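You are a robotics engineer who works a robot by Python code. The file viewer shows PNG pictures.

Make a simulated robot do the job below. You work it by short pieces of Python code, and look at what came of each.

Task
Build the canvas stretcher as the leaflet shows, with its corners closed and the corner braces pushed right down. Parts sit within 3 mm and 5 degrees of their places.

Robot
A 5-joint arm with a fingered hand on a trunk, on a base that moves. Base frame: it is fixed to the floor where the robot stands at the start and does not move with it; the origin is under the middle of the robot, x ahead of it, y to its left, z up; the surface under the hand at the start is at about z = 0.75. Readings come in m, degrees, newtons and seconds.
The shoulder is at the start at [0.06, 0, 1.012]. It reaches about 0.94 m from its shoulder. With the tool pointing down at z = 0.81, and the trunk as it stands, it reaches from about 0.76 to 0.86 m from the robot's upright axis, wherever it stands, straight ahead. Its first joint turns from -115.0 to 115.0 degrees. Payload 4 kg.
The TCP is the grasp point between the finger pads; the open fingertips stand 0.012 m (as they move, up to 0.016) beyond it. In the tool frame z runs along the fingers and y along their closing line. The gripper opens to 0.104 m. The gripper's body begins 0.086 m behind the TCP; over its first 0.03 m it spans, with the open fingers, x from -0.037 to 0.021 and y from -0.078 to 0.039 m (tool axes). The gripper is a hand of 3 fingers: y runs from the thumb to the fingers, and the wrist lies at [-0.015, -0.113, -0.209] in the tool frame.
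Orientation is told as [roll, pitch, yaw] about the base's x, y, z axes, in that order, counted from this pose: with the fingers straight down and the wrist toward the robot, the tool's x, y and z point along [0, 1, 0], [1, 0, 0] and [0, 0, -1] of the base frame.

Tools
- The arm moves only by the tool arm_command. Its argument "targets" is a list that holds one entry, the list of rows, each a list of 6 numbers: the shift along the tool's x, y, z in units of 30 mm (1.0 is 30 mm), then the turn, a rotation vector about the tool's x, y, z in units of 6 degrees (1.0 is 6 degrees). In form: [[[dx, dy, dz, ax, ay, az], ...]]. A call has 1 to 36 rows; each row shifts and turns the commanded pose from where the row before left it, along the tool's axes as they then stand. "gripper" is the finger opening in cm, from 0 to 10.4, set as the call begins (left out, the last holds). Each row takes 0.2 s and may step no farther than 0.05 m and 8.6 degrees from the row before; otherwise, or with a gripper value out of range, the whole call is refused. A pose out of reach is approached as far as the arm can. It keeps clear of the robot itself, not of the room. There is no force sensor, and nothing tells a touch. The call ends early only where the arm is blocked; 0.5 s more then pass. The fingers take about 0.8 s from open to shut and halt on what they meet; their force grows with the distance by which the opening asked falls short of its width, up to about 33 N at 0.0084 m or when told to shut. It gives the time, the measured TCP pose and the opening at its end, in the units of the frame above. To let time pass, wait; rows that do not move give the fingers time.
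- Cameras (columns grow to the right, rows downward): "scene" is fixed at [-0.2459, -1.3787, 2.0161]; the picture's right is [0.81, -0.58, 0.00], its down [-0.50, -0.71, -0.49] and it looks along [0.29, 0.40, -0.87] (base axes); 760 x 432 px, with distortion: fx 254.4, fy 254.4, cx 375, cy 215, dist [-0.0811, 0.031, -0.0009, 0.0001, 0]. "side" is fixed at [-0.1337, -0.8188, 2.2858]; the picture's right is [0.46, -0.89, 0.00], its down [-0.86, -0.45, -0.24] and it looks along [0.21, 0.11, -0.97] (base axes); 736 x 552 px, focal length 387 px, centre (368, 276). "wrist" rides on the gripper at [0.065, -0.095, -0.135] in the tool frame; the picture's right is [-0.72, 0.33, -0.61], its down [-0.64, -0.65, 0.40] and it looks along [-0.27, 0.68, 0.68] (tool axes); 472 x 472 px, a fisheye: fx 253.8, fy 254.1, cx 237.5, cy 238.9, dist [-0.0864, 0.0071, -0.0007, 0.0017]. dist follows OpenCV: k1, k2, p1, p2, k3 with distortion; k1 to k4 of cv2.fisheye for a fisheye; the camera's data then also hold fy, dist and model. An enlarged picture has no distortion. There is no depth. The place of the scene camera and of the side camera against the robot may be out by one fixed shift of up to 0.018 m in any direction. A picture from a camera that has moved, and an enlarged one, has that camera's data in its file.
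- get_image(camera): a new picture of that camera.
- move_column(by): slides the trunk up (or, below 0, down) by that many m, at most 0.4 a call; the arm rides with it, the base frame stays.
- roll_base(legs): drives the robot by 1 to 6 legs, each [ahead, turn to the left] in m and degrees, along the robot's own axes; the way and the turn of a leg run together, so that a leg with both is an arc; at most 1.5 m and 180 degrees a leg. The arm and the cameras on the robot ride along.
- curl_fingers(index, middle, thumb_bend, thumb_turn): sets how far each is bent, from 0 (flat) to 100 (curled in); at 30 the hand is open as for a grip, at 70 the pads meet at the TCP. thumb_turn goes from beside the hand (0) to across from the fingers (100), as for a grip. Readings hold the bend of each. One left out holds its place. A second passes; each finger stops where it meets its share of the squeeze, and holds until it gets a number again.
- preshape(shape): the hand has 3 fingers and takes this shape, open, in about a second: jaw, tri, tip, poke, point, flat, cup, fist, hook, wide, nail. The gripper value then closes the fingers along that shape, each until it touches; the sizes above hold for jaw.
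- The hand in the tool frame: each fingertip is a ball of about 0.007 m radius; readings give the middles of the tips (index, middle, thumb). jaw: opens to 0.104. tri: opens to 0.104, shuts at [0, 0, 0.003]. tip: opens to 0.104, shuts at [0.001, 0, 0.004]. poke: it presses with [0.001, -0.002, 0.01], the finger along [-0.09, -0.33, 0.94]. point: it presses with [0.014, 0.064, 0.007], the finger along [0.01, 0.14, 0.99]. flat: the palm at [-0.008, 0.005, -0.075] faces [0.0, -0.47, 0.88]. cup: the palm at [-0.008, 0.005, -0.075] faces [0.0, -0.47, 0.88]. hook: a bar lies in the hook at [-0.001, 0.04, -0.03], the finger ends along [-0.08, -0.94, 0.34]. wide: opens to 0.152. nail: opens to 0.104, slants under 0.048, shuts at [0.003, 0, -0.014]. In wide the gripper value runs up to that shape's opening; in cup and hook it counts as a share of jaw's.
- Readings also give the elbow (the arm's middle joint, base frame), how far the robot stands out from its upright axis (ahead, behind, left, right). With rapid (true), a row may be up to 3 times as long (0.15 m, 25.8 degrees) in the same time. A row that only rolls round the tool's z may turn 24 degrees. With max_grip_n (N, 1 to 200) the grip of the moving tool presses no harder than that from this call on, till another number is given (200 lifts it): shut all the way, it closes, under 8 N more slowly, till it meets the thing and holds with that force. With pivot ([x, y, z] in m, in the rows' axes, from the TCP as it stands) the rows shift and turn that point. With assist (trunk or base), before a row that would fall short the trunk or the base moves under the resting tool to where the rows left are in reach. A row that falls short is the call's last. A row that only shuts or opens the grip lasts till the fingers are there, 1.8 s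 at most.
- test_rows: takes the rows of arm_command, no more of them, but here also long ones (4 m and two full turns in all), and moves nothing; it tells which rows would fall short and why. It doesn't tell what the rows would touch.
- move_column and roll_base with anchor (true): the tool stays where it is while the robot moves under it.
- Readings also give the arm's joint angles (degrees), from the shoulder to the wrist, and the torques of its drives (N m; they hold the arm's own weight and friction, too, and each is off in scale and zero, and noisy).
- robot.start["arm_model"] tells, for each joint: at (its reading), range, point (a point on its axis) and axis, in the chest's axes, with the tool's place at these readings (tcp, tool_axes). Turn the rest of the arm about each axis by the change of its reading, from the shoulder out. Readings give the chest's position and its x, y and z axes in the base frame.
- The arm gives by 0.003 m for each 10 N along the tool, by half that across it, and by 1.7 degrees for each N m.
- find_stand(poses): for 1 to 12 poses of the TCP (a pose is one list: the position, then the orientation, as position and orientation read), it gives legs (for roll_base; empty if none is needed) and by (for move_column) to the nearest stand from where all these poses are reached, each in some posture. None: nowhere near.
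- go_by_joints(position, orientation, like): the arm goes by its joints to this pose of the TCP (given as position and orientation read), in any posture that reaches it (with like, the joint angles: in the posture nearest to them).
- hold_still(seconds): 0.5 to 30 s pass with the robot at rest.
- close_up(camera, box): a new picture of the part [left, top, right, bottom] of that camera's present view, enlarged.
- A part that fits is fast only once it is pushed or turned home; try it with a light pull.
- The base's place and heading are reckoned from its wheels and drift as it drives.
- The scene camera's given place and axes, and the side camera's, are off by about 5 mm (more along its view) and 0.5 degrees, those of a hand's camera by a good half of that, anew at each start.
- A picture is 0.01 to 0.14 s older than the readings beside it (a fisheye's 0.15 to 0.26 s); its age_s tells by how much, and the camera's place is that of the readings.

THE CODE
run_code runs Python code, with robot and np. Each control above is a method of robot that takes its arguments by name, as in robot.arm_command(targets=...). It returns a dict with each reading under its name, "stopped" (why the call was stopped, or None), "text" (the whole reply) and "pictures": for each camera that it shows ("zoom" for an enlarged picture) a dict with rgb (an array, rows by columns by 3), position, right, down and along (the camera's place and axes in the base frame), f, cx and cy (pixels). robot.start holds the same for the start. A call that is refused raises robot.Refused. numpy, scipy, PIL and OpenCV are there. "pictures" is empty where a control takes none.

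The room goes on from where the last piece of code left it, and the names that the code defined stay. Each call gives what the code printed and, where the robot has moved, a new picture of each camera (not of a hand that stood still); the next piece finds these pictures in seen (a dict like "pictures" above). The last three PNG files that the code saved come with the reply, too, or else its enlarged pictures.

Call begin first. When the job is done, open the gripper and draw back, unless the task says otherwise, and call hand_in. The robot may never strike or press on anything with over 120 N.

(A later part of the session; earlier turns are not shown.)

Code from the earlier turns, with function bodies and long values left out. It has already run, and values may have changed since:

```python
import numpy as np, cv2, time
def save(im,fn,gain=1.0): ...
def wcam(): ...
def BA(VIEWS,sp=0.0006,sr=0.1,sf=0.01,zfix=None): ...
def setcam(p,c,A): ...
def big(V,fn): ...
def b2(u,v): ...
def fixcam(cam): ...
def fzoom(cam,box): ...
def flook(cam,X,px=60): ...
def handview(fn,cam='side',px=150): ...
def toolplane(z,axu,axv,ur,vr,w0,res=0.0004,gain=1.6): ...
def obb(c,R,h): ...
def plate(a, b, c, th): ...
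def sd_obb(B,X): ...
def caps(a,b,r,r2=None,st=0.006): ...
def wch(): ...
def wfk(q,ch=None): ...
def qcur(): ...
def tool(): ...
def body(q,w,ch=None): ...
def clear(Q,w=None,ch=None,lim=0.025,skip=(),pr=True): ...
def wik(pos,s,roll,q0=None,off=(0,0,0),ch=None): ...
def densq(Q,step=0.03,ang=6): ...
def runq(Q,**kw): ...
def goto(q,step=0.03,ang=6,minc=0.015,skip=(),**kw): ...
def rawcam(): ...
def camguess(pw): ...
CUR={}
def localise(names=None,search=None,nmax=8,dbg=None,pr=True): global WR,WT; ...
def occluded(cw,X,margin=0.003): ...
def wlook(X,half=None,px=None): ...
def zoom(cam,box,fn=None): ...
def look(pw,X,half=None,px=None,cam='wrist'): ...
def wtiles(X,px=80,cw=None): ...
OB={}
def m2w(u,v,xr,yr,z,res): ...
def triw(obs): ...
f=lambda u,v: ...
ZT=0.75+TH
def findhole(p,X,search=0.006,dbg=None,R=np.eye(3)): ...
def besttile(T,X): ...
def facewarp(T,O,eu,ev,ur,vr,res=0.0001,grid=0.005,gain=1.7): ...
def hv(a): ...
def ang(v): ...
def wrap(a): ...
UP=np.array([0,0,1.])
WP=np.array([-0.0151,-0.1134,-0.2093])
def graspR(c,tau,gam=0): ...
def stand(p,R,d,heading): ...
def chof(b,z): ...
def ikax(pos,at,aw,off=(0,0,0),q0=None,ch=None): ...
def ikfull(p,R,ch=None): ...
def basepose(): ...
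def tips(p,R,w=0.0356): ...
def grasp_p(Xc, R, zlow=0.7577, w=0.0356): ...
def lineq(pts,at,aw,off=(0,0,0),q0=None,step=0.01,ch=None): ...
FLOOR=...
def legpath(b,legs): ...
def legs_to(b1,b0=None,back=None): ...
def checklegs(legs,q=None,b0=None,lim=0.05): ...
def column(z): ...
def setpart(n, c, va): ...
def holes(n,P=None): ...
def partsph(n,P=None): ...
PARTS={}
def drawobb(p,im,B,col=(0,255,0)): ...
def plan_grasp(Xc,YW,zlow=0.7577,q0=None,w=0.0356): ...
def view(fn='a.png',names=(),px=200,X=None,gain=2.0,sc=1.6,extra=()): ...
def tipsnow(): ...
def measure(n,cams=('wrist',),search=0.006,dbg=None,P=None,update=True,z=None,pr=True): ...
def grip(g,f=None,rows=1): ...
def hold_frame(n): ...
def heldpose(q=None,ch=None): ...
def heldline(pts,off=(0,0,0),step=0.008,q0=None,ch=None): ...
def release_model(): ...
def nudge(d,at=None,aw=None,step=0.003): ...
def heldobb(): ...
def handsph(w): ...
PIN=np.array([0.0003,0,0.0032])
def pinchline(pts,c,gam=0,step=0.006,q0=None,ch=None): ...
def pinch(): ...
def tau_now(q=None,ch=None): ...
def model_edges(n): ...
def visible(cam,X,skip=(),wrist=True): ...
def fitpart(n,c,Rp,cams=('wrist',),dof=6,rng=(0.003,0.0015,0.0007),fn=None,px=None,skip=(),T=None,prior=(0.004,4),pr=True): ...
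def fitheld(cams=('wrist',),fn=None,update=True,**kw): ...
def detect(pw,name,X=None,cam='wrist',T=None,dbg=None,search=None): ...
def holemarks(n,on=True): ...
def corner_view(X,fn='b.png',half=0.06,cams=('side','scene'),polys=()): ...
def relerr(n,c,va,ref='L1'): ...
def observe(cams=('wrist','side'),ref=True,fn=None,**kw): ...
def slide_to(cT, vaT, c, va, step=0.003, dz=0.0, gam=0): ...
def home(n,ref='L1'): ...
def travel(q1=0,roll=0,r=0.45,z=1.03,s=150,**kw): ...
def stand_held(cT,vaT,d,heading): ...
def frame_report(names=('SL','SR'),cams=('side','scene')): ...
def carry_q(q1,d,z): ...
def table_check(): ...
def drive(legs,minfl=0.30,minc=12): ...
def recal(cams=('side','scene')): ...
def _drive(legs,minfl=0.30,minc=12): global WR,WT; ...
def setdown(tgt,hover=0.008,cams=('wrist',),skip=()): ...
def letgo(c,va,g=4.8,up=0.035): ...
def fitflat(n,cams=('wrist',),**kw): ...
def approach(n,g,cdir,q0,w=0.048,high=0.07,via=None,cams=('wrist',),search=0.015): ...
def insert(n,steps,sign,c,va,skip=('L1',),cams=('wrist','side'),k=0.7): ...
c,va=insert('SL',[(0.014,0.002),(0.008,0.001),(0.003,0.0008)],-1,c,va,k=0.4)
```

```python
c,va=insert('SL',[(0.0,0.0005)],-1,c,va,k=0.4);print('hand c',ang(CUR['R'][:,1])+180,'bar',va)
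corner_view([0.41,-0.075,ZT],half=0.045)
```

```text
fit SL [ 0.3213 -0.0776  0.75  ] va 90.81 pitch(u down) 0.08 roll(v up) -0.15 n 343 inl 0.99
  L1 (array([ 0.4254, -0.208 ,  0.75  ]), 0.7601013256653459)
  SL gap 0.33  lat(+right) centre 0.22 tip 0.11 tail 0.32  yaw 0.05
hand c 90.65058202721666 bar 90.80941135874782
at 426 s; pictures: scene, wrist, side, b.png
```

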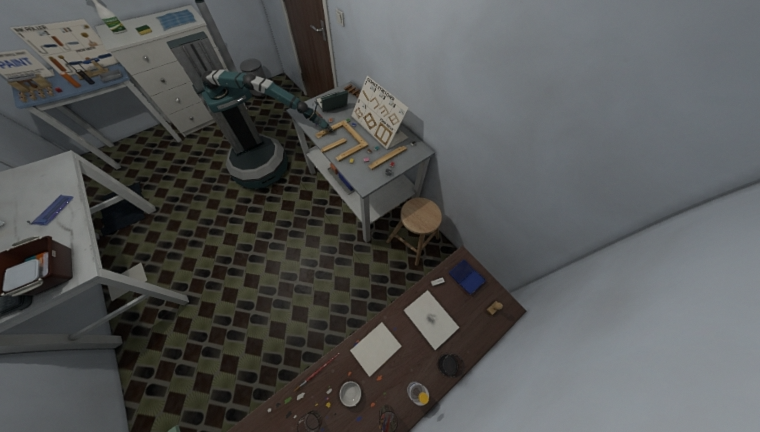

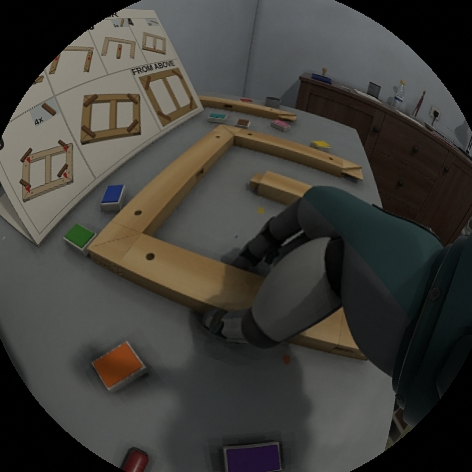

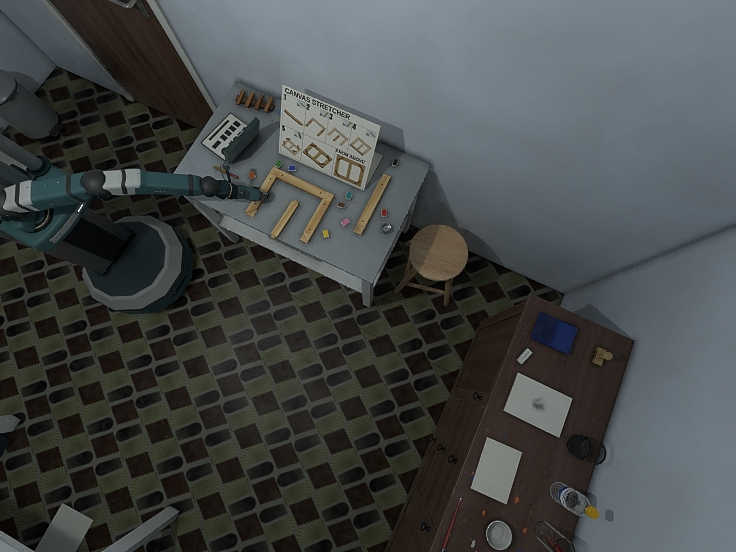

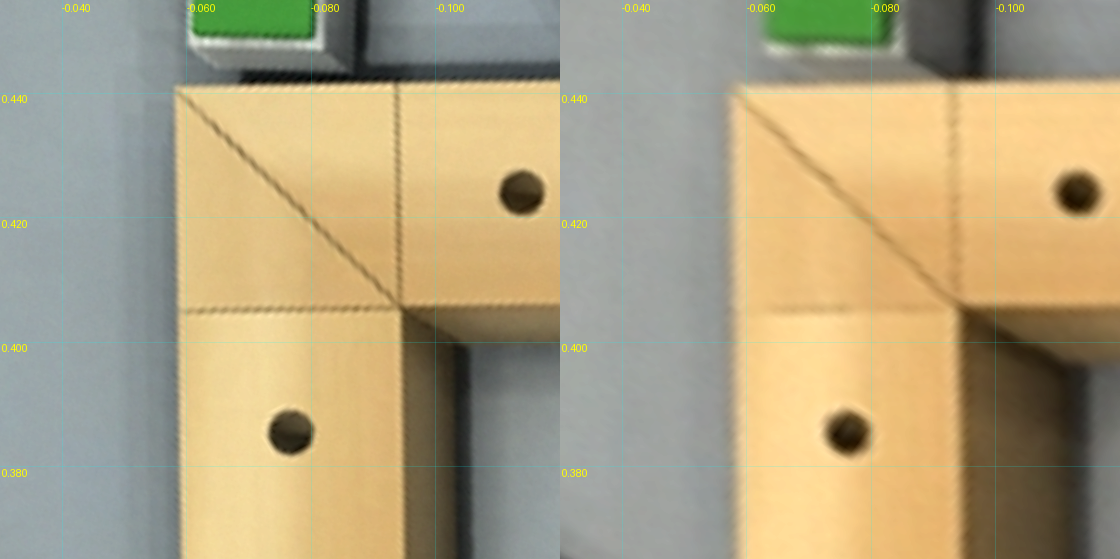

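```python
letgo(c,va,4.8)
runq(pinchline([pinch()+[-0.04,0.0,0.13]],va-180,step=0.02));grip(4.2)
r=drive([[0.18,0]])
frame_report(('SL','SR','CB'),cams=('side','scene'))
c,va=PARTS['CB']
approach('CB',c+UP*0.0115,va,[-38,60,75,0,50],w=0.042,via=[0.0,0.0,0.12],cams=('wrist',));view(px=300,names=['L1','SL','CB']);
```

```text
grip 0.0482 [[0.0001, 0.03, 0.004], [-0.0085, -0.0039, -0.0482], [-0.0006, -0.0322, 0.0032]] [51.0, 94.0, 51.0, 100.0]
grip 0.0405 [[0.0003, 0.0286, 0.0058], [-0.0088, -0.0037, -0.0477], [-0.0002, -0.0302, 0.0026]] [52.0, 93.0, 53.0, 100.0]
end [ -0.2116   0.4534 -89.9869] floor {'legL': 0.4} arm []
odometry [ -0.2136   0.4478 -90.2654] taken [ -0.2126   0.4506 -90.1261]
L1 (array([ 0.4254, -0.208 ,  0.75  ]), 0.7624482927864449)
  SL gap 0.27  lat(+right) centre -0.08 tip 0.05 tail -0.20  yaw -0.06
  SR gap -0.18  lat(+right) centre -0.02 tip -0.17 tail 0.13  yaw 0.07
  CB gap 68.87  lat(+right) centre 14.64 tip 18.63 tail 10.66  yaw -2.73
pre [-34.5356  53.7456  72.7423   5.1617  47.9494] True -33.69066273241863
grasp [-34.537   61.2399  71.015   -0.6065  47.9515] True -33.69263697722134
clear: [(57.1, 'CB', 'thumb', 7), (57.7, 'CB', 'index', 7)]
loc shift mm [-0.1 -3.5 -0.9] deg [ 0.06  0.01 -0.2 ] {'blue': 0.05, 'yellow': 0.02, 'sb1': 0.02, 'sb2': 0.05, 'sy': 0.01, 'hL10': 0.0}
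tool [ 0.2524 -0.2275  0.8305] [ 33.29  -0.07 -91.86] model tilt err [-0.07  0.41  0.31]
fit CB [ 0.2548 -0.2246  0.75  ] va -91.87 pitch(u down) 0.00 roll(v up) 0.00 n 147 inl 0.97
clear: [(3.5, 'table', 'thumb', 13), (4.3, 'table', 'index', 13), (5.0, 'CB', 'index', 13), (5.0, 'CB', 'thumb', 12), (8.2, 'CB', 'middle', 13)]
pinch err [ 0.8393 -0.3463 -2.4297]
pinch err [-0.2111 -0.026   0.5853]
at 440 s; pictures: scene, wrist, side, a.png
```

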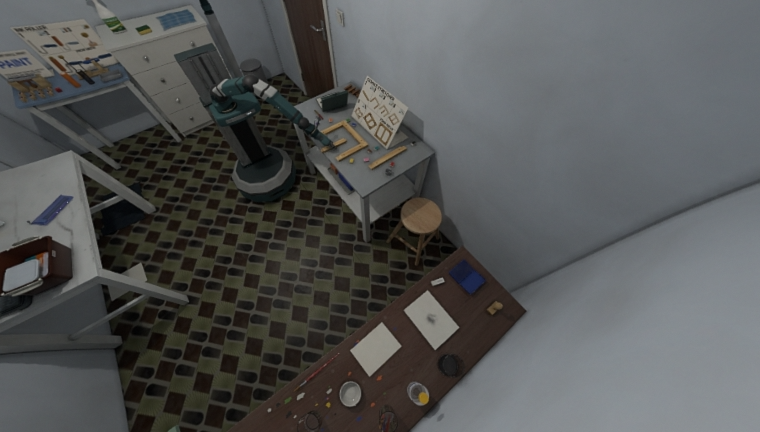

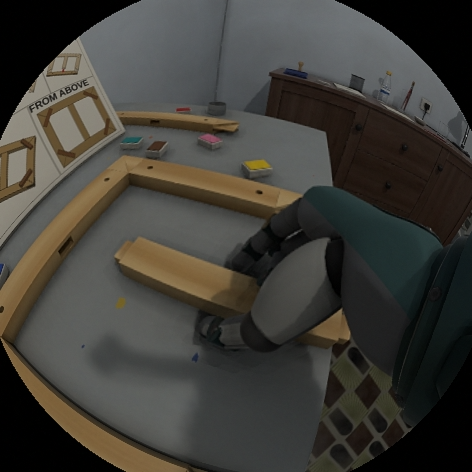

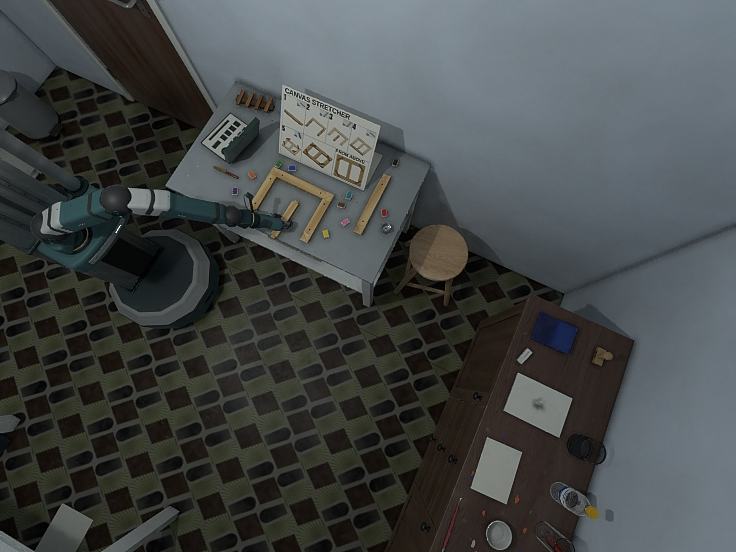

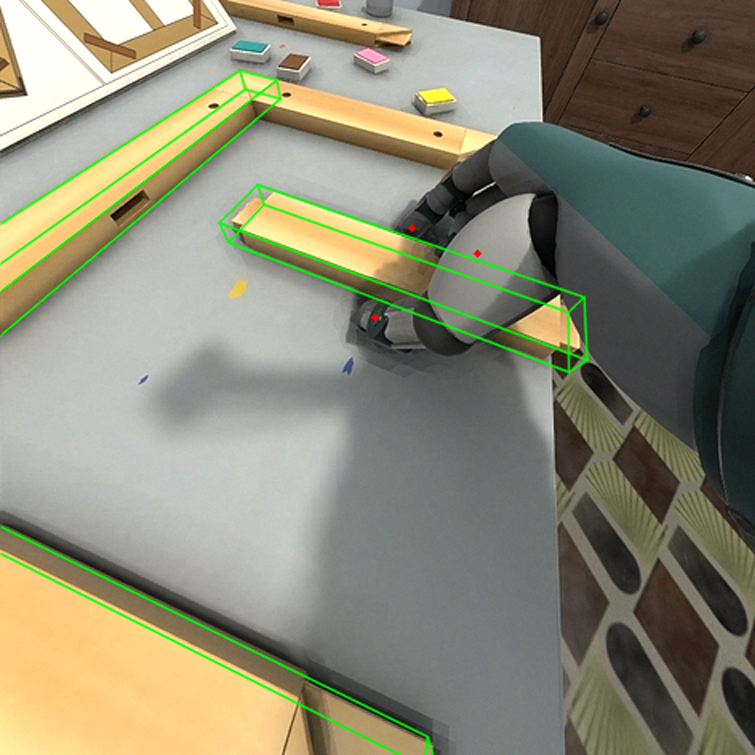

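```python
grip(0,7);hold_frame('CB');c,va=observe(ref=False);relerr('CB',c,va)
c,va=insert('CB',[(0.035,0)],1,c,va,k=1.0);print('hand c',ang(CUR['R'][:,1]),'bar',va)
c,va=insert('CB',[(0.02,0),(0.0135,0)],1,c,va,k=0.3);print('hand c',ang(CUR['R'][:,1]),'bar',va)
view(px=110,X=[0.40,-0.208,0.76],sc=1.8);
```

```text
grip 0.0279 [[0.0001, 0.0199, 0.0041], [-0.0089, -0.0021, -0.0489], [0.0002, -0.0204, 0.0027]] [59.0, 94.0, 60.0, 100.0]
fit CB [ 0.2547 -0.2254  0.7499] va -91.72 pitch(u down) 0.03 roll(v up) 0.54 n 243 inl 0.95
  CB gap 68.88  lat(+right) centre 15.17 tip 18.78 tail 11.55  yaw -2.48
fit CB [ 0.2885 -0.2096  0.75  ] va -89.76 pitch(u down) -0.06 roll(v up) 0.67 n 243 inl 0.92
  L1 (array([ 0.4254, -0.208 ,  0.75  ]), 0.7620738735109853)
  CB gap 34.85  lat(+right) centre -0.13 tip 0.63 tail -0.90  yaw -0.52
hand c -89.71122932366183 bar -89.76122211908826
fit CB [ 0.3029 -0.2099  0.7501] va -87.72 pitch(u down) -0.02 roll(v up) 0.95 n 241 inl 0.93
  L1 (array([ 0.4254, -0.208 ,  0.75  ]), 0.7621157668970113)
  CB gap 20.43  lat(+right) centre 0.33 tip -1.88 tail 2.55  yaw 1.52
fit CB [ 0.31   -0.2095  0.75  ] va -88.19 pitch(u down) -0.12 roll(v up) 0.70 n 238 inl 0.92
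  L1 (array([ 0.4254, -0.208 ,  0.75  ]), 0.7601438961133908)
  CB gap 13.41  lat(+right) centre 0.05 tip -1.49 tail 1.59  yaw 1.06
hand c -89.66387170182088 bar -88.18413238688812
at 451 s; pictures: scene, wrist, side, a.png
```

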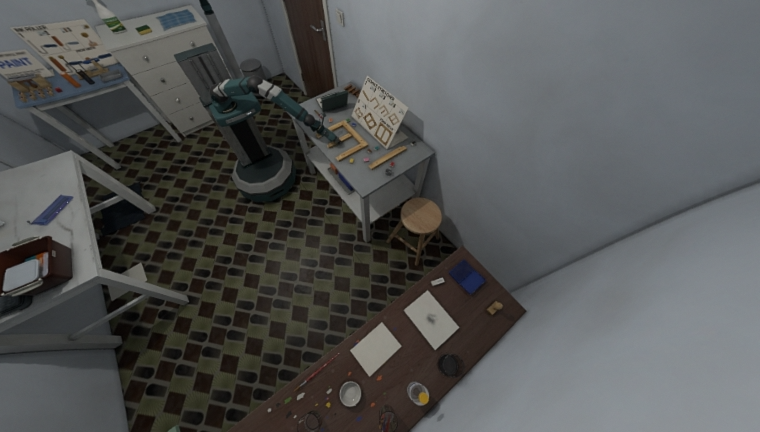

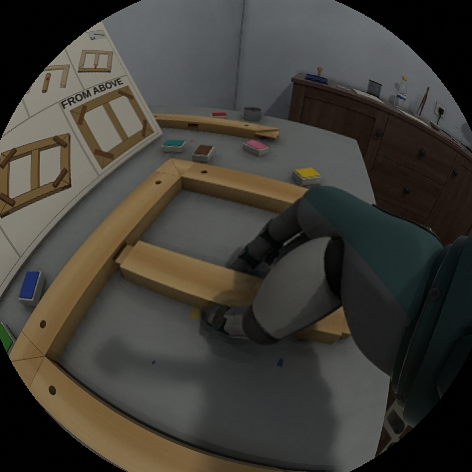

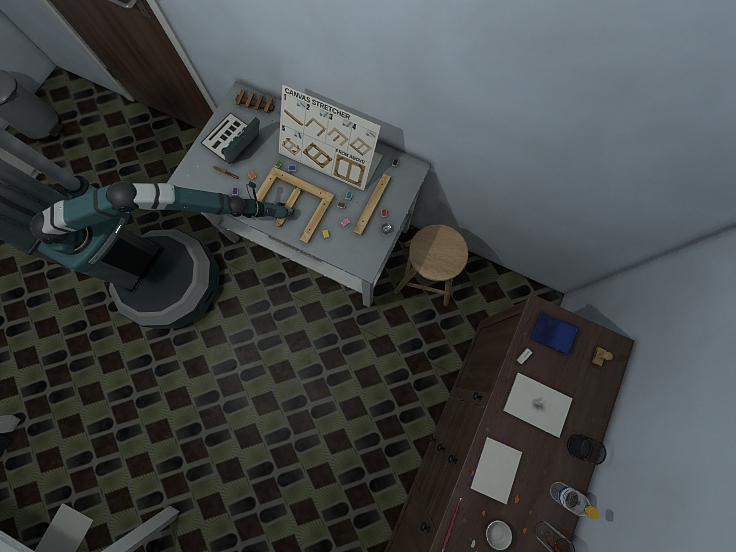

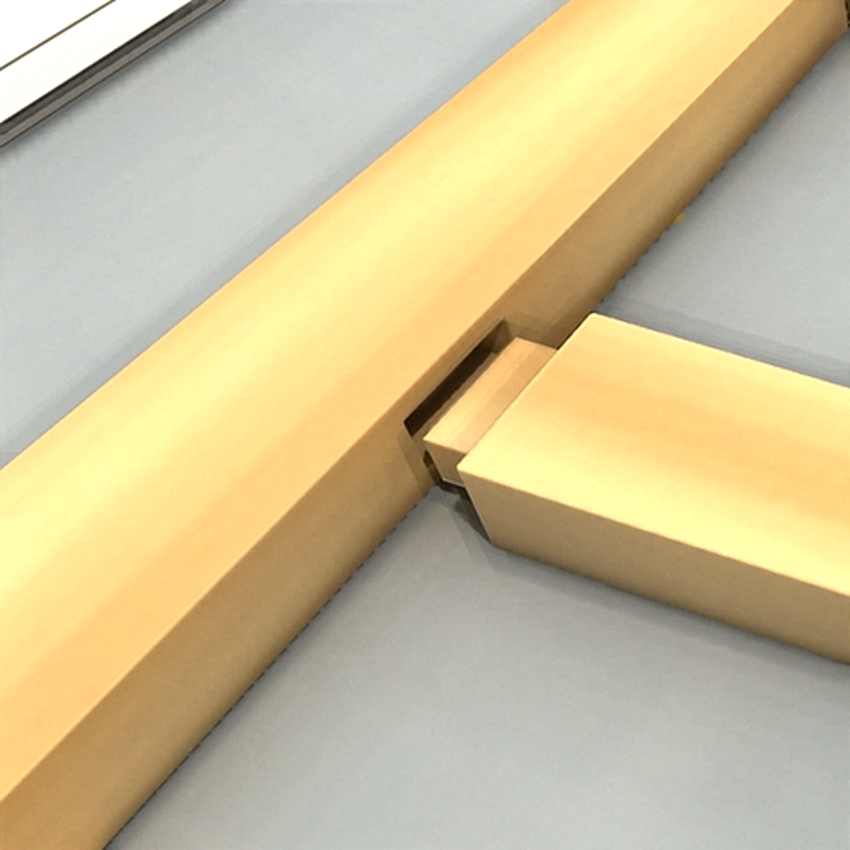

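```python
c,va=insert('CB',[(0.0115,0.0007)],1,c,va,k=0.2);print('hand c',ang(CUR['R'][:,1]),'bar',va)
g_,l_,y_=relerr('CB',c,va);tip=l_-np.radians(y_)*0.094
c,va=insert('CB',[(0.0075,l_-0.7*tip)],1,c,va,k=0.0);print('hand c',ang(CUR['R'][:,1]),'bar',va)
view(px=110,X=[0.40,-0.208,0.76],sc=1.8);
```

```text
fit CB [ 0.3125 -0.2104  0.7501] va -89.60 pitch(u down) 0.00 roll(v up) 0.56 n 239 inl 0.93
  L1 (array([ 0.4256, -0.2081,  0.75  ]), 0.8451549036408323)
  CB gap 11.08  lat(+right) centre 0.66 tip 1.31 tail 0.02  yaw -0.44
hand c -90.1256783461164 bar -89.59670354940253
  CB gap 11.08  lat(+right) centre 0.66 tip 1.31 tail 0.02  yaw -0.44
fit CB [ 0.3165 -0.2093  0.7499] va -89.61 pitch(u down) 0.05 roll(v up) 0.62 n 239 inl 0.93
  L1 (array([ 0.4259, -0.2082,  0.75  ]), 0.9387985378271821)
  CB gap 7.39  lat(+right) centre -0.65 tip 0.16 tail -1.46  yaw -0.55
hand c -89.93703232324904 bar -89.6150375189927
at 453 s; pictures: scene, wrist, side, a.png
```

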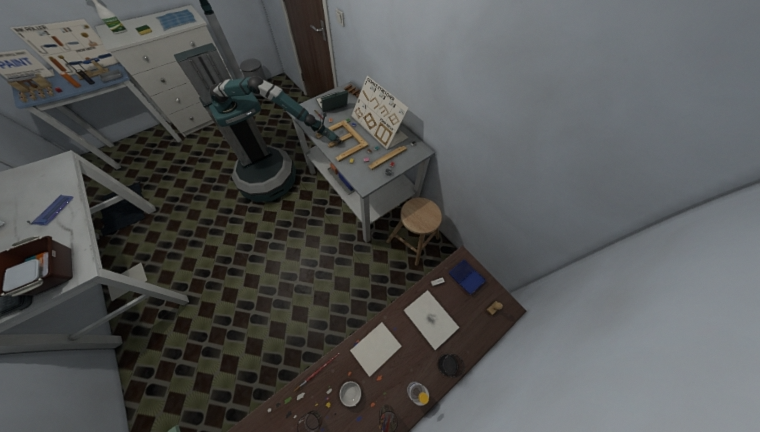

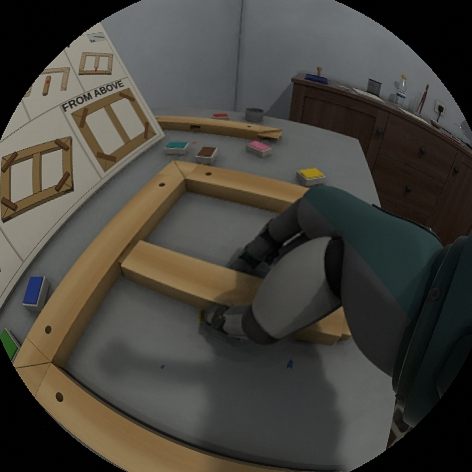

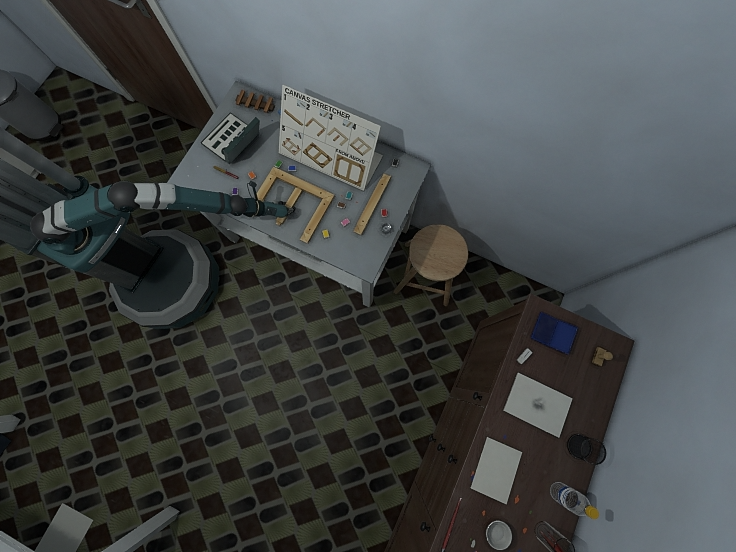

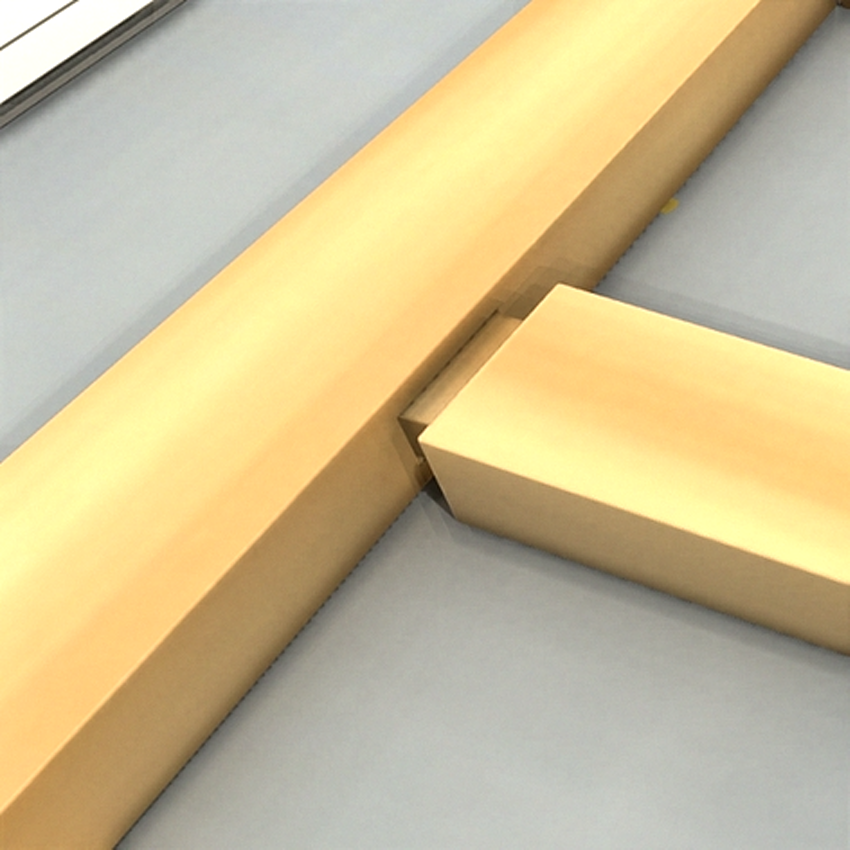

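```python
c,va=insert('CB',[(0.0035,-0.0002),(-0.0002,0.0)],1,c,va,k=0.4);print('hand c',ang(CUR['R'][:,1]),'bar',va)
view(px=110,X=[0.40,-0.208,0.76],sc=1.8);
```

```text
fit CB [ 0.3197 -0.2093  0.75  ] va -89.73 pitch(u down) -0.04 roll(v up) 0.75 n 240 inl 0.90
  L1 (array([ 0.4259, -0.2082,  0.75  ]), 0.9449229620470874)
  CB gap 4.24  lat(+right) centre -0.65 tip 0.34 tail -1.64  yaw -0.68
fit CB [ 0.3235 -0.21    0.7498] va -89.51 pitch(u down) 0.12 roll(v up) 0.77 n 238 inl 0.92
  L1 (array([ 0.4261, -0.2086,  0.75  ]), 0.9705362887778222)
  CB gap 0.61  lat(+right) centre -0.38 tip 0.32 tail -1.09  yaw -0.48
hand c -89.67033179379989 bar -89.51139586610735
at 456 s; pictures: scene, wrist, side, a.png
```

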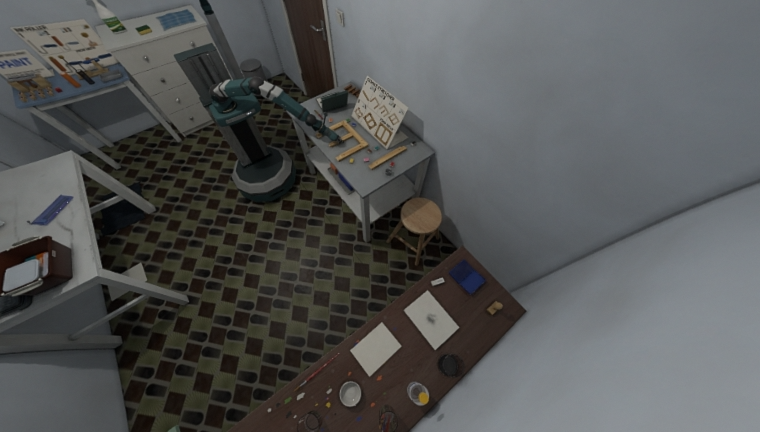

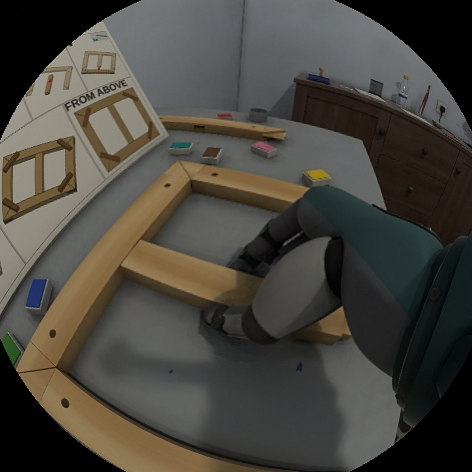

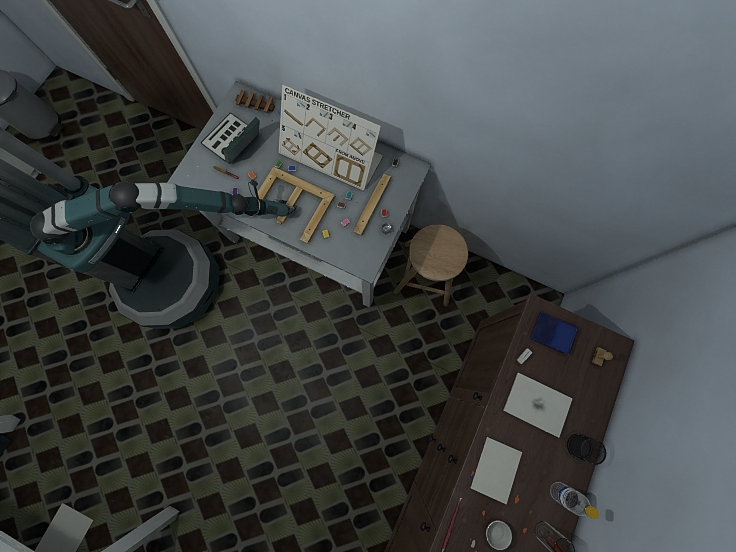

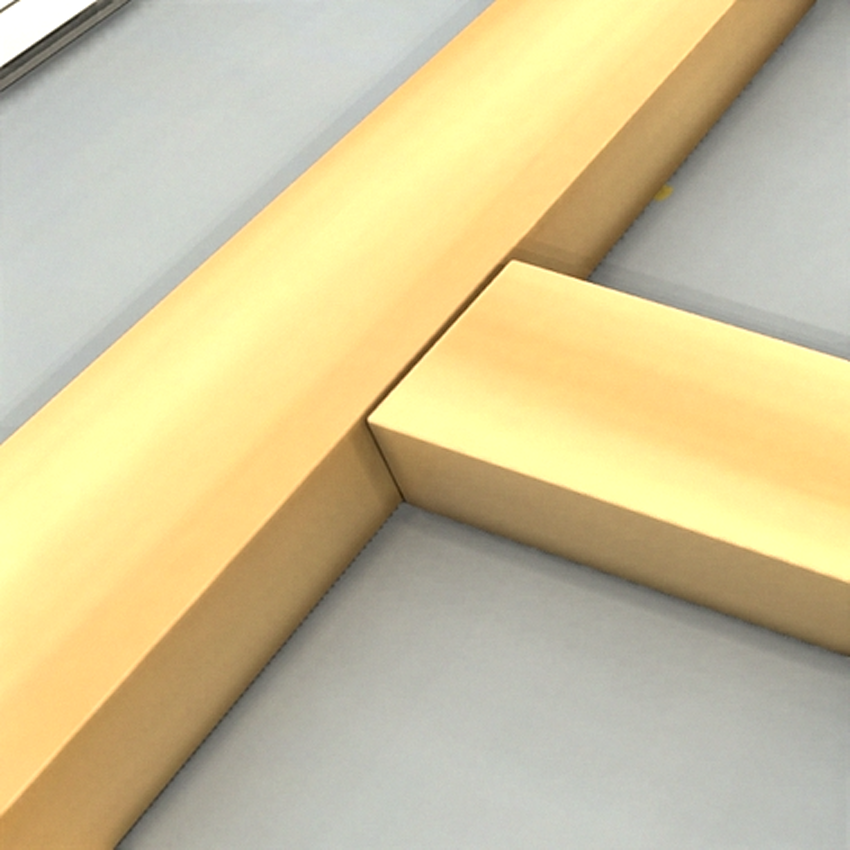

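```python
import inspect
letgo(c,va,4.2)
localise(pr=False,nmax=5)
frame_report(('SL','SR','CB'))
print(qcur(),basepose(),pinch())
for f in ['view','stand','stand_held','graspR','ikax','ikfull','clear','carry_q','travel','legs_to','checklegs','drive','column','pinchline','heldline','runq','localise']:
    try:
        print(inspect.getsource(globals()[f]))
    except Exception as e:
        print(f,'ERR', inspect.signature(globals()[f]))
```

```text
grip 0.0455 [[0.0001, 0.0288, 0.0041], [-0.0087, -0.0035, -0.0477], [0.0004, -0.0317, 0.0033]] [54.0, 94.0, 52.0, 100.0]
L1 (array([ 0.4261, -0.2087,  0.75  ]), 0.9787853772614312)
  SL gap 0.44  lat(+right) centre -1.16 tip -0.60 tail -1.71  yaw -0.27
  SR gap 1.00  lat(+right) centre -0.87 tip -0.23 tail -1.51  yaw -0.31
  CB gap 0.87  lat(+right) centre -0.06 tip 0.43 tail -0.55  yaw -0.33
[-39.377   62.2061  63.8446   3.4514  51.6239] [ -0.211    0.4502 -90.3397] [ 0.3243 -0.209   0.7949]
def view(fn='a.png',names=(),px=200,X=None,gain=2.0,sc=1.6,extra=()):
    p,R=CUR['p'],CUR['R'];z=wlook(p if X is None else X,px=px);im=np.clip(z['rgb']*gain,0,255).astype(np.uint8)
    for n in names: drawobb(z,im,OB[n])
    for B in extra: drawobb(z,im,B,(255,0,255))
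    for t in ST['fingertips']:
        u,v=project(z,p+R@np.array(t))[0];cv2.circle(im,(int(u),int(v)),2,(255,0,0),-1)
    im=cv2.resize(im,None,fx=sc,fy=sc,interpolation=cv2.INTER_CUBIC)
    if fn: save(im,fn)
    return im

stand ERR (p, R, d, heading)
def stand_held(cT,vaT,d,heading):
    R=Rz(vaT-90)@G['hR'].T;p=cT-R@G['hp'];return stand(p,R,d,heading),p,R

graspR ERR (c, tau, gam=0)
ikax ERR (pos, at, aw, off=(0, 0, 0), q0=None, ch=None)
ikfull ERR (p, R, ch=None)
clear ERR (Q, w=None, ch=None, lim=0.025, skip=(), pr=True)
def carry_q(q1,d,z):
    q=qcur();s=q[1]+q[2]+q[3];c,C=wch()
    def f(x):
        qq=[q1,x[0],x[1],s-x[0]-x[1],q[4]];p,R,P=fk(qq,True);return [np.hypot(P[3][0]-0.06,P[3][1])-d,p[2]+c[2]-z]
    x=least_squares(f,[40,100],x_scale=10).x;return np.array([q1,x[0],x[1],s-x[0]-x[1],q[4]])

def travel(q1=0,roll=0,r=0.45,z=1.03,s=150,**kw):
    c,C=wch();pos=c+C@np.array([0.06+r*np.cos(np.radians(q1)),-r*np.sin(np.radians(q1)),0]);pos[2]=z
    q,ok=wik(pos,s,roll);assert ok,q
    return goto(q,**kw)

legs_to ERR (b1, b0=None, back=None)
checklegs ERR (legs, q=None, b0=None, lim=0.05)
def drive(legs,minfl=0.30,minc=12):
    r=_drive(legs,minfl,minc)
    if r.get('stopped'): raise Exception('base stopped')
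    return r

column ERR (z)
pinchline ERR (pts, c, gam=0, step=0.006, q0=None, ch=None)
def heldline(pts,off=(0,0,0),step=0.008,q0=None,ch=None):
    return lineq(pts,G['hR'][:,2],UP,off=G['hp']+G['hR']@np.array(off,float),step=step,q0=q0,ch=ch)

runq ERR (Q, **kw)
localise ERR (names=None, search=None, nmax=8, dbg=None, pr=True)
at 460 s; pictures: scene, wrist, side, 2294_zoom.png, 2295_zoom.png, 2296_zoom.png
```

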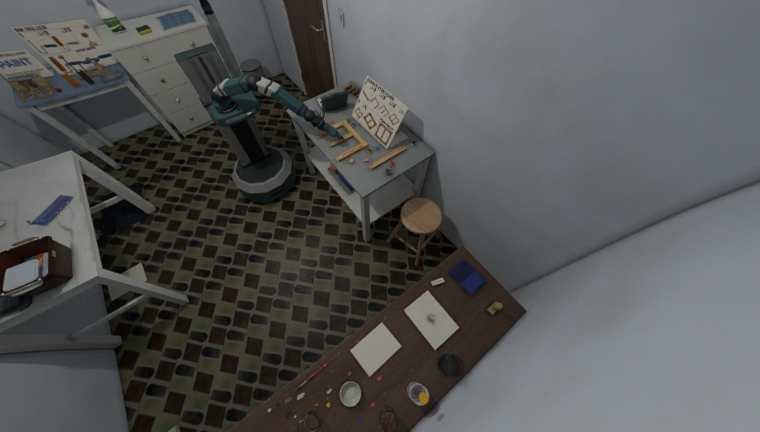

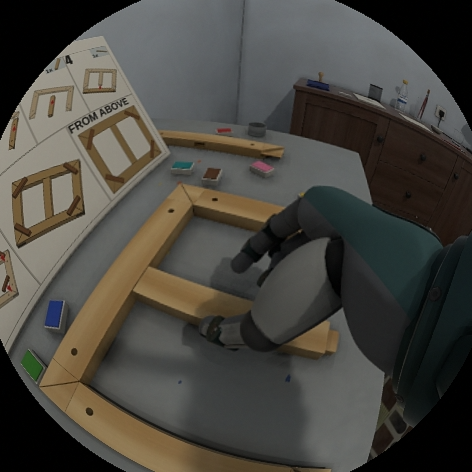

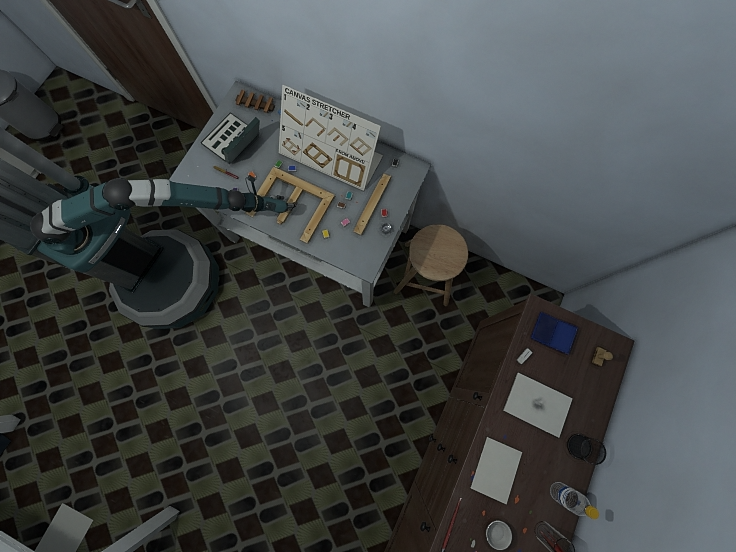

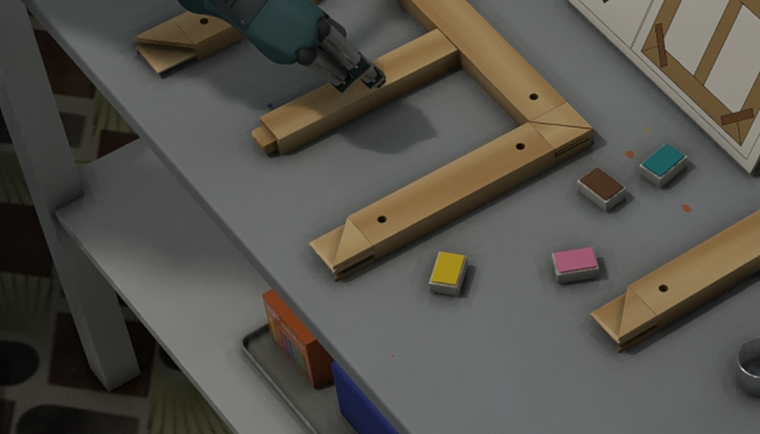

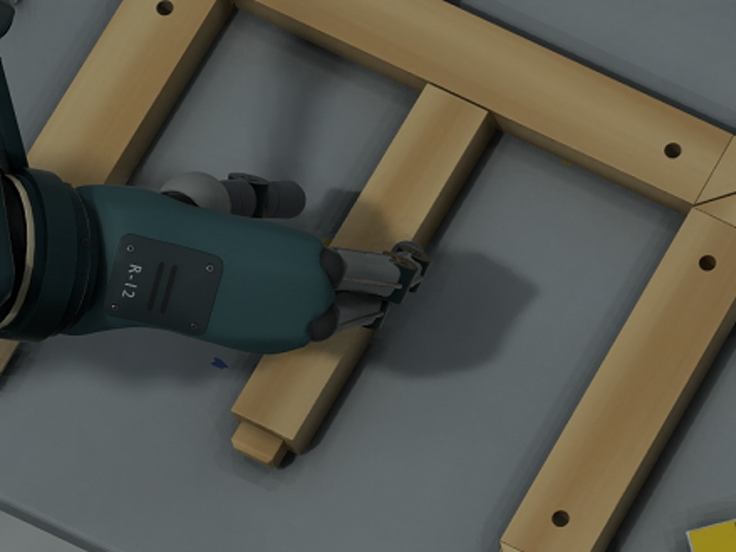

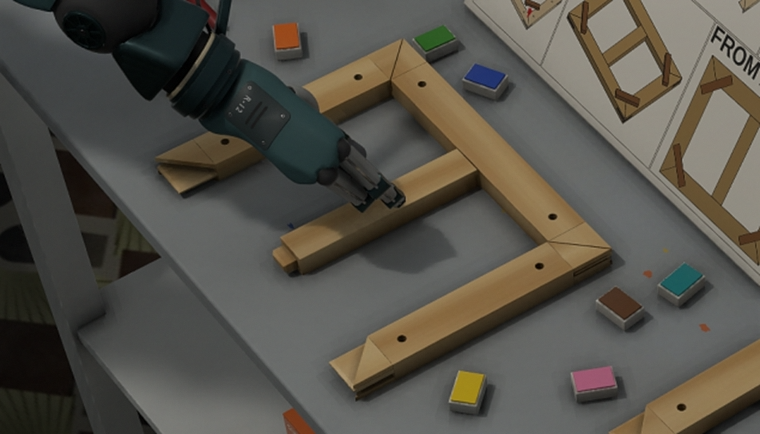

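```python
print(FLOOR)
print(list(OB.keys()))
print(PIN, WP)
cL,vL=PARTS['L2']
g=cL+UP*0.0115
for tau in (30,34,38,42):
    R=graspR(vL+180,tau);p=g-R@PIN
    for d in (0.55,0.6,0.65):
        b=stand(p,R,d,0)
        print(tau,d,b)
print(np.round(graspR(91.7,38),3))
print(chof(np.array([0,-0.9,0]),1.05))
print(wch())
save(np.zeros((8,8,3),np.uint8),'a.png')
```

```text
{'legR': (array([ 0.217, -0.637,  0.   ]), array([[ 0.9995, -0.0314,  0.    ],
       [ 0.0314,  0.9995,  0.    ],
       [ 0.    ,  0.    ,  1.    ]]), array([0.023, 0.023, 1.   ])), 'legL': (array([0.188, 0.295, 0.   ]), array([[ 0.9995, -0.0314,  0.    ],
       [ 0.0314,  0.9995,  0.    ],
       [ 0.    ,  0.    ,  1.    ]]), array([0.023, 0.023, 1.   ])), 'legLb': (array([0.72, 0.31, 0.  ]), array([[ 0.9995, -0.0314,  0.    ],
       [ 0.0314,  0.9995,  0.    ],
       [ 0.    ,  0.    ,  1.    ]]), array([0.023, 0.023, 1.   ])), 'st1': (array([ 0.365, -0.757,  0.   ]), array([[1., 0., 0.],
       [0., 1., 0.],
       [0., 0., 1.]]), array([0.025, 0.018, 1.   ])), 'st2': (array([ 0.43, -1.05,  0.  ]), array([[1., 0., 0.],
       [0., 1., 0.],
       [0., 0., 1.]]), array([0.025, 0.018, 1.   ])), 'dresser': (array([-0.6 , -1.55,  0.  ]), array([[ 0.9995, -0.0314,  0.    ],
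       [ 0.0314,  0.9995,  0.    ],
       [ 0.    ,  0.    ,  1.    ]]), array([1.03 , 0.255, 1.   ])), 'wall': (array([0.885, 0.   , 0.   ]), array([[ 0.9995, -0.0314,  0.    ],
       [ 0.0314,  0.9995,  0.    ],
       [ 0.    ,  0.    ,  1.    ]]), array([0.1, 3. , 1. ])), 'white': (array([-0.2,  1.9,  0. ]), array([[ 0.9995, -0.0314,  0.    ],
       [ 0.0314,  0.9995,  0.    ],
       [ 0.    ,  0.    ,  1.    ]]), array([0.6 , 0.25, 1.  ])), 'bin': (array([0.6 , 1.55, 0.  ]), array([[1., 0., 0.],
       [0., 1., 0.],
       [0., 0., 1.]]), array([0.18, 0.18, 1.  ])), 'desk': (array([-1.6,  0.3,  0. ]), array([[1., 0., 0.],
       [0., 1., 0.],
       [0., 0., 1.]]), array([0.4, 0.7, 1. ])), 'under': (array([ 0.53, -0.17,  0.  ]), array([[ 0.9995, -0.0314,  0.    ],
       [ 0.0314,  0.9995,  0.    ],
       [ 0.    ,  0.    ,  1.    ]]), array([0.24, 0.46, 1.  ]))}
['table', 'wall', 'leaflet', 'leafbase', 'lid', 'box', 'green', 'blue', 'orange', 'purple', 'teal', 'brown', 'pink', 'yellow', 'red', 'cup', 'pen', 'L2', 'L1', 'SR', 'SL', 'CB']
[0.0003 0.     0.0032] [-0.0151 -0.1134 -0.2093]
30 0.55 [ 0.0504 -1.1026  0.    ]
30 0.6 [ 0.0241 -1.145   0.    ]
30 0.65 [-0.0023 -1.1875  0.    ]
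34 0.55 [ 0.0131 -1.0871  0.    ]
34 0.6 [-0.0154 -1.1281  0.    ]
34 0.65 [-0.044  -1.1691  0.    ]
38 0.55 [-0.0202 -1.0723  0.    ]
38 0.6 [-0.0506 -1.1119  0.    ]
38 0.65 [-0.0811 -1.1516  0.    ]
42 0.55 [-0.0499 -1.0585  0.    ]
42 0.6 [-0.0819 -1.0969  0.    ]
42 0.65 [-0.114  -1.1353  0.    ]
[[-0.788 -0.03   0.615]
 [-0.023  1.     0.018]
 [-0.616  0.    -0.788]]
(array([ 0.  , -0.9 ,  1.05]), array([[1., 0., 0.],
       [0., 1., 0.],
       [0., 0., 1.]]))
(array([-0.211 ,  0.4502,  1.0082]), array([[-0.0059,  1.    ,  0.0002],
       [-1.    , -0.0059, -0.0001],
       [-0.0001, -0.0002,  1.    ]]))
at 460 s; pictures: a.png
```

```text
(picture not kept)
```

```python
def floordist(b):
    out={}
    for k,(c_,R_,h_) in FLOOR.items():
        l=R_.T@(np.r_[b[:2],0]-c_);d=np.maximum(np.abs(l[:2])-h_[:2],0);out[k]=round(float(np.linalg.norm(d)),3)
    return sorted(out.items(),key=lambda x:x[1])[:3]
for tau in (45,48,51):
    R=graspR(vL+180,tau);p=g-R@PIN
    for d in (0.44,0.46,0.48):
        b=stand(p,R,d,-50)
        for z in (1.1,):
            ch=chof(b,z);q,ok=ikax(g,[0,1,0],hv(vL+180),off=PIN,q0=np.array([-95,30,100,0,-45.]),ch=ch)
            print(tau,d,b,floordist(b),q,ok)
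            clear([q],w=0.048,ch=ch)
save(np.zeros((8,8,3),np.uint8),'a.png')
```

```text
45 0.44 [  0.0243  -0.9205 -50.    ] [('legR', 0.311), ('st1', 0.348), ('dresser', 0.355)] [-98.5373  57.1403 106.6949 -39.456  -58.9645] True
clear: [(3.5, 'red', 'thumb', 0), (3.9, 'table', 'thumb', 0), (4.3, 'table', 'index', 0), (6.2, 'L2', 'index', 0), (6.2, 'L2', 'thumb', 0), (17.5, 'L2', 'middle', 0)]
45 0.46 [  0.0111  -0.9355 -50.    ] [('legR', 0.331), ('dresser', 0.34), ('st1', 0.366)] [-98.5373  58.4867 102.4556 -36.5631 -58.9645] True
clear: [(3.5, 'red', 'thumb', 0), (3.9, 'table', 'thumb', 0), (4.3, 'table', 'index', 0), (6.2, 'L2', 'index', 0), (6.2, 'L2', 'thumb', 0), (17.5, 'L2', 'middle', 0)]
45 0.48 [ -0.0022  -0.9505 -50.    ] [('dresser', 0.325), ('legR', 0.35), ('st1', 0.385)] [-98.5373  59.9873  98.0284 -33.6365 -58.9645] True
clear: [(3.5, 'red', 'thumb', 0), (3.9, 'table', 'thumb', 0), (4.3, 'table', 'index', 0), (6.2, 'L2', 'index', 0), (6.2, 'L2', 'thumb', 0), (17.5, 'L2', 'middle', 0)]
48 0.44 [  0.008   -0.9134 -50.    ] [('legR', 0.314), ('st1', 0.36), ('dresser', 0.362)] [-97.1142  58.3134 106.0523 -42.0677 -61.5532] True
clear: [(3.3, 'red', 'thumb', 0), (3.9, 'table', 'thumb', 0), (4.3, 'table', 'index', 0), (6.2, 'L2', 'index', 0), (6.2, 'L2', 'thumb', 0), (16.5, 'L2', 'middle', 0)]
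48 0.46 [ -0.0056  -0.9281 -50.    ] [('legR', 0.334), ('dresser', 0.348), ('st1', 0.378)] [-97.1142  59.6314 101.8146 -39.148  -61.5532] True
clear: [(3.3, 'red', 'thumb', 0), (3.9, 'table', 'thumb', 0), (4.3, 'table', 'index', 0), (6.2, 'L2', 'index', 0), (6.2, 'L2', 'thumb', 0), (16.5, 'L2', 'middle', 0)]
48 0.48 [ -0.0192  -0.9428 -50.    ] [('dresser', 0.334), ('legR', 0.354), ('st1', 0.396)] [-97.1142  61.107   97.3853 -36.1943 -61.5532] True
clear: [(3.3, 'red', 'thumb', 0), (3.9, 'table', 'thumb', 0), (4.3, 'table', 'index', 0), (6.2, 'L2', 'index', 0), (6.2, 'L2', 'thumb', 0), (16.5, 'L2', 'middle', 0)]
51 0.44 [ -0.007   -0.9069 -50.    ] [('legR', 0.318), ('dresser', 0.369), ('st1', 0.371)] [-95.8326  59.5559 105.3453 -44.7349 -64.0245] True
clear: [(3.1, 'red', 'thumb', 0), (3.9, 'table', 'thumb', 0), (4.3, 'table', 'index', 0), (6.2, 'L2', 'index', 0), (6.2, 'L2', 'thumb', 0), (15.5, 'L2', 'middle', 0)]
51 0.46 [ -0.0209  -0.9212 -50.    ] [('legR', 0.338), ('dresser', 0.355), ('st1', 0.389)] [-95.8326  60.8454 101.1088 -41.7879 -64.0244] True
clear: [(3.1, 'red', 'thumb', 0), (3.9, 'table', 'thumb', 0), (4.3, 'table', 'index', 0), (6.2, 'L2', 'index', 0), (6.2, 'L2', 'thumb', 0), (15.5, 'L2', 'middle', 0)]
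51 0.48 [ -0.0348  -0.9356 -50.    ] [('dresser', 0.341), ('legR', 0.358), ('st1', 0.408)] [-95.8326  62.2958  96.6766 -38.8061 -64.0244] True
clear: [(3.1, 'red', 'thumb', 0), (3.9, 'table', 'thumb', 0), (4.3, 'table', 'index', 0), (6.2, 'L2', 'index', 0), (6.2, 'L2', 'thumb', 0), (15.5, 'L2', 'middle', 0)]
at 460 s; pictures: a.png
```

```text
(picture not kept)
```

```python
Q=pinchline([pinch()+np.array([-0.02,0,0.08])],ang(tool()[1][:,1]),step=0.015);clear(Q,w=0.046);runq(Q)
BT=np.array([-0.012,-0.935,-50.])
c_,C_=wch();pos=c_+C_@np.array([0.06+0.45*np.cos(np.radians(-60)),-0.45*np.sin(np.radians(-60)),0]);pos[2]=1.03
qT,ok=wik(pos,150,0);print(qT,ok)
Q=densq([qcur(),qT],step=0.03,ang=7);clear(Q,w=0.046,lim=0.08)
b1=np.r_[BT[:2]-0.55*hv(-50)[:2],-50];print(b1)
legs=legs_to(b1);print(legs);print(checklegs(legs,q=qT))
save(np.zeros((8,8,3),np.uint8),'a.png')
```

```text
clear: [(22.8, 'CB', 'index', 0), (23.7, 'CB', 'thumb', 0)]
[-58.088   -2.9836 114.8756  38.108    0.    ] True
clear: []
[ -0.3655  -0.5137 -50.    ]
[[0.0, -8.766834871937448], [0.976227003503338, 0.0], [0.0, 49.10656984244014]]
end [ -0.3655  -0.5137 -50.    ] floor {'legL': 0.392} arm []
(0.392, 99)
at 461 s; pictures: scene, wrist, side, a.png
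```

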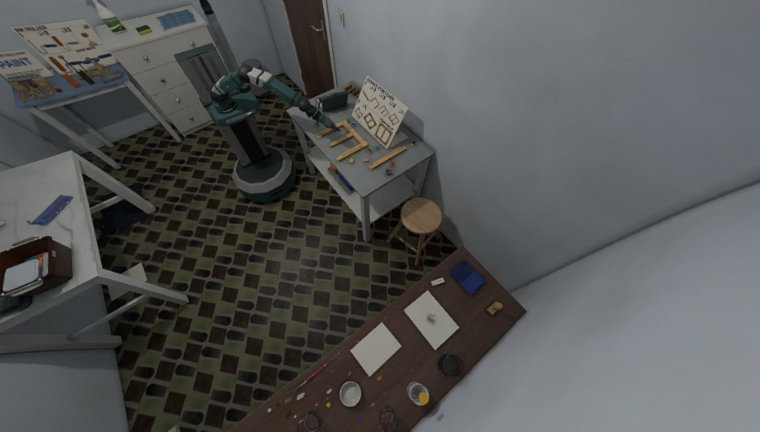

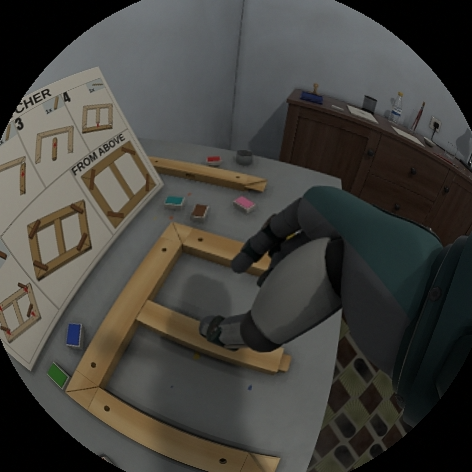

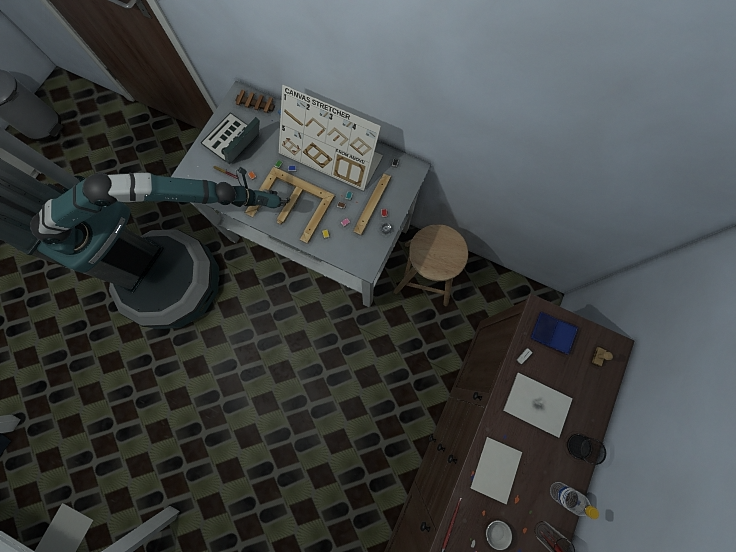

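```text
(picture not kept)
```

```python
runq(Q)
column(1.10)
print(qcur(),wch()[0])
legs=legs_to(b1);drive(legs)
localise(search=0.025,nmax=8)
print(basepose(),qcur())
save(np.zeros((8,8,3),np.uint8),'a.png')
```

```text
[-58.3  -3.  115.4  37.6   0.3] [-0.2152  0.449   1.1014]
end [ -0.3655  -0.5137 -50.    ] floor {'legL': 0.395} arm []
odometry [ -0.3655  -0.5381 -50.5145] taken [ -0.3655  -0.5259 -50.2572]
loc shift mm [ -2.5 -14.2   0.5] deg [-0.01  0.08 -0.02] {'yellow': 0.05, 'pink': 0.05, 'hSR1': 0.2, 'hSR0': 0.09, 'hL21': 0.07, 'sb1': 0.12, 'brown': 0.07, 'hL11': 0.17}
tool [ 0.1147 -0.5094  1.1206] [-0.08  7.01  8.09] model tilt err [-0.03  0.   -0.02]
[ -0.3665  -0.5408 -50.2806] [-58.3  -2.9 115.3  37.6  -0.1]
at 475 s; pictures: scene, wrist, side, a.png
```

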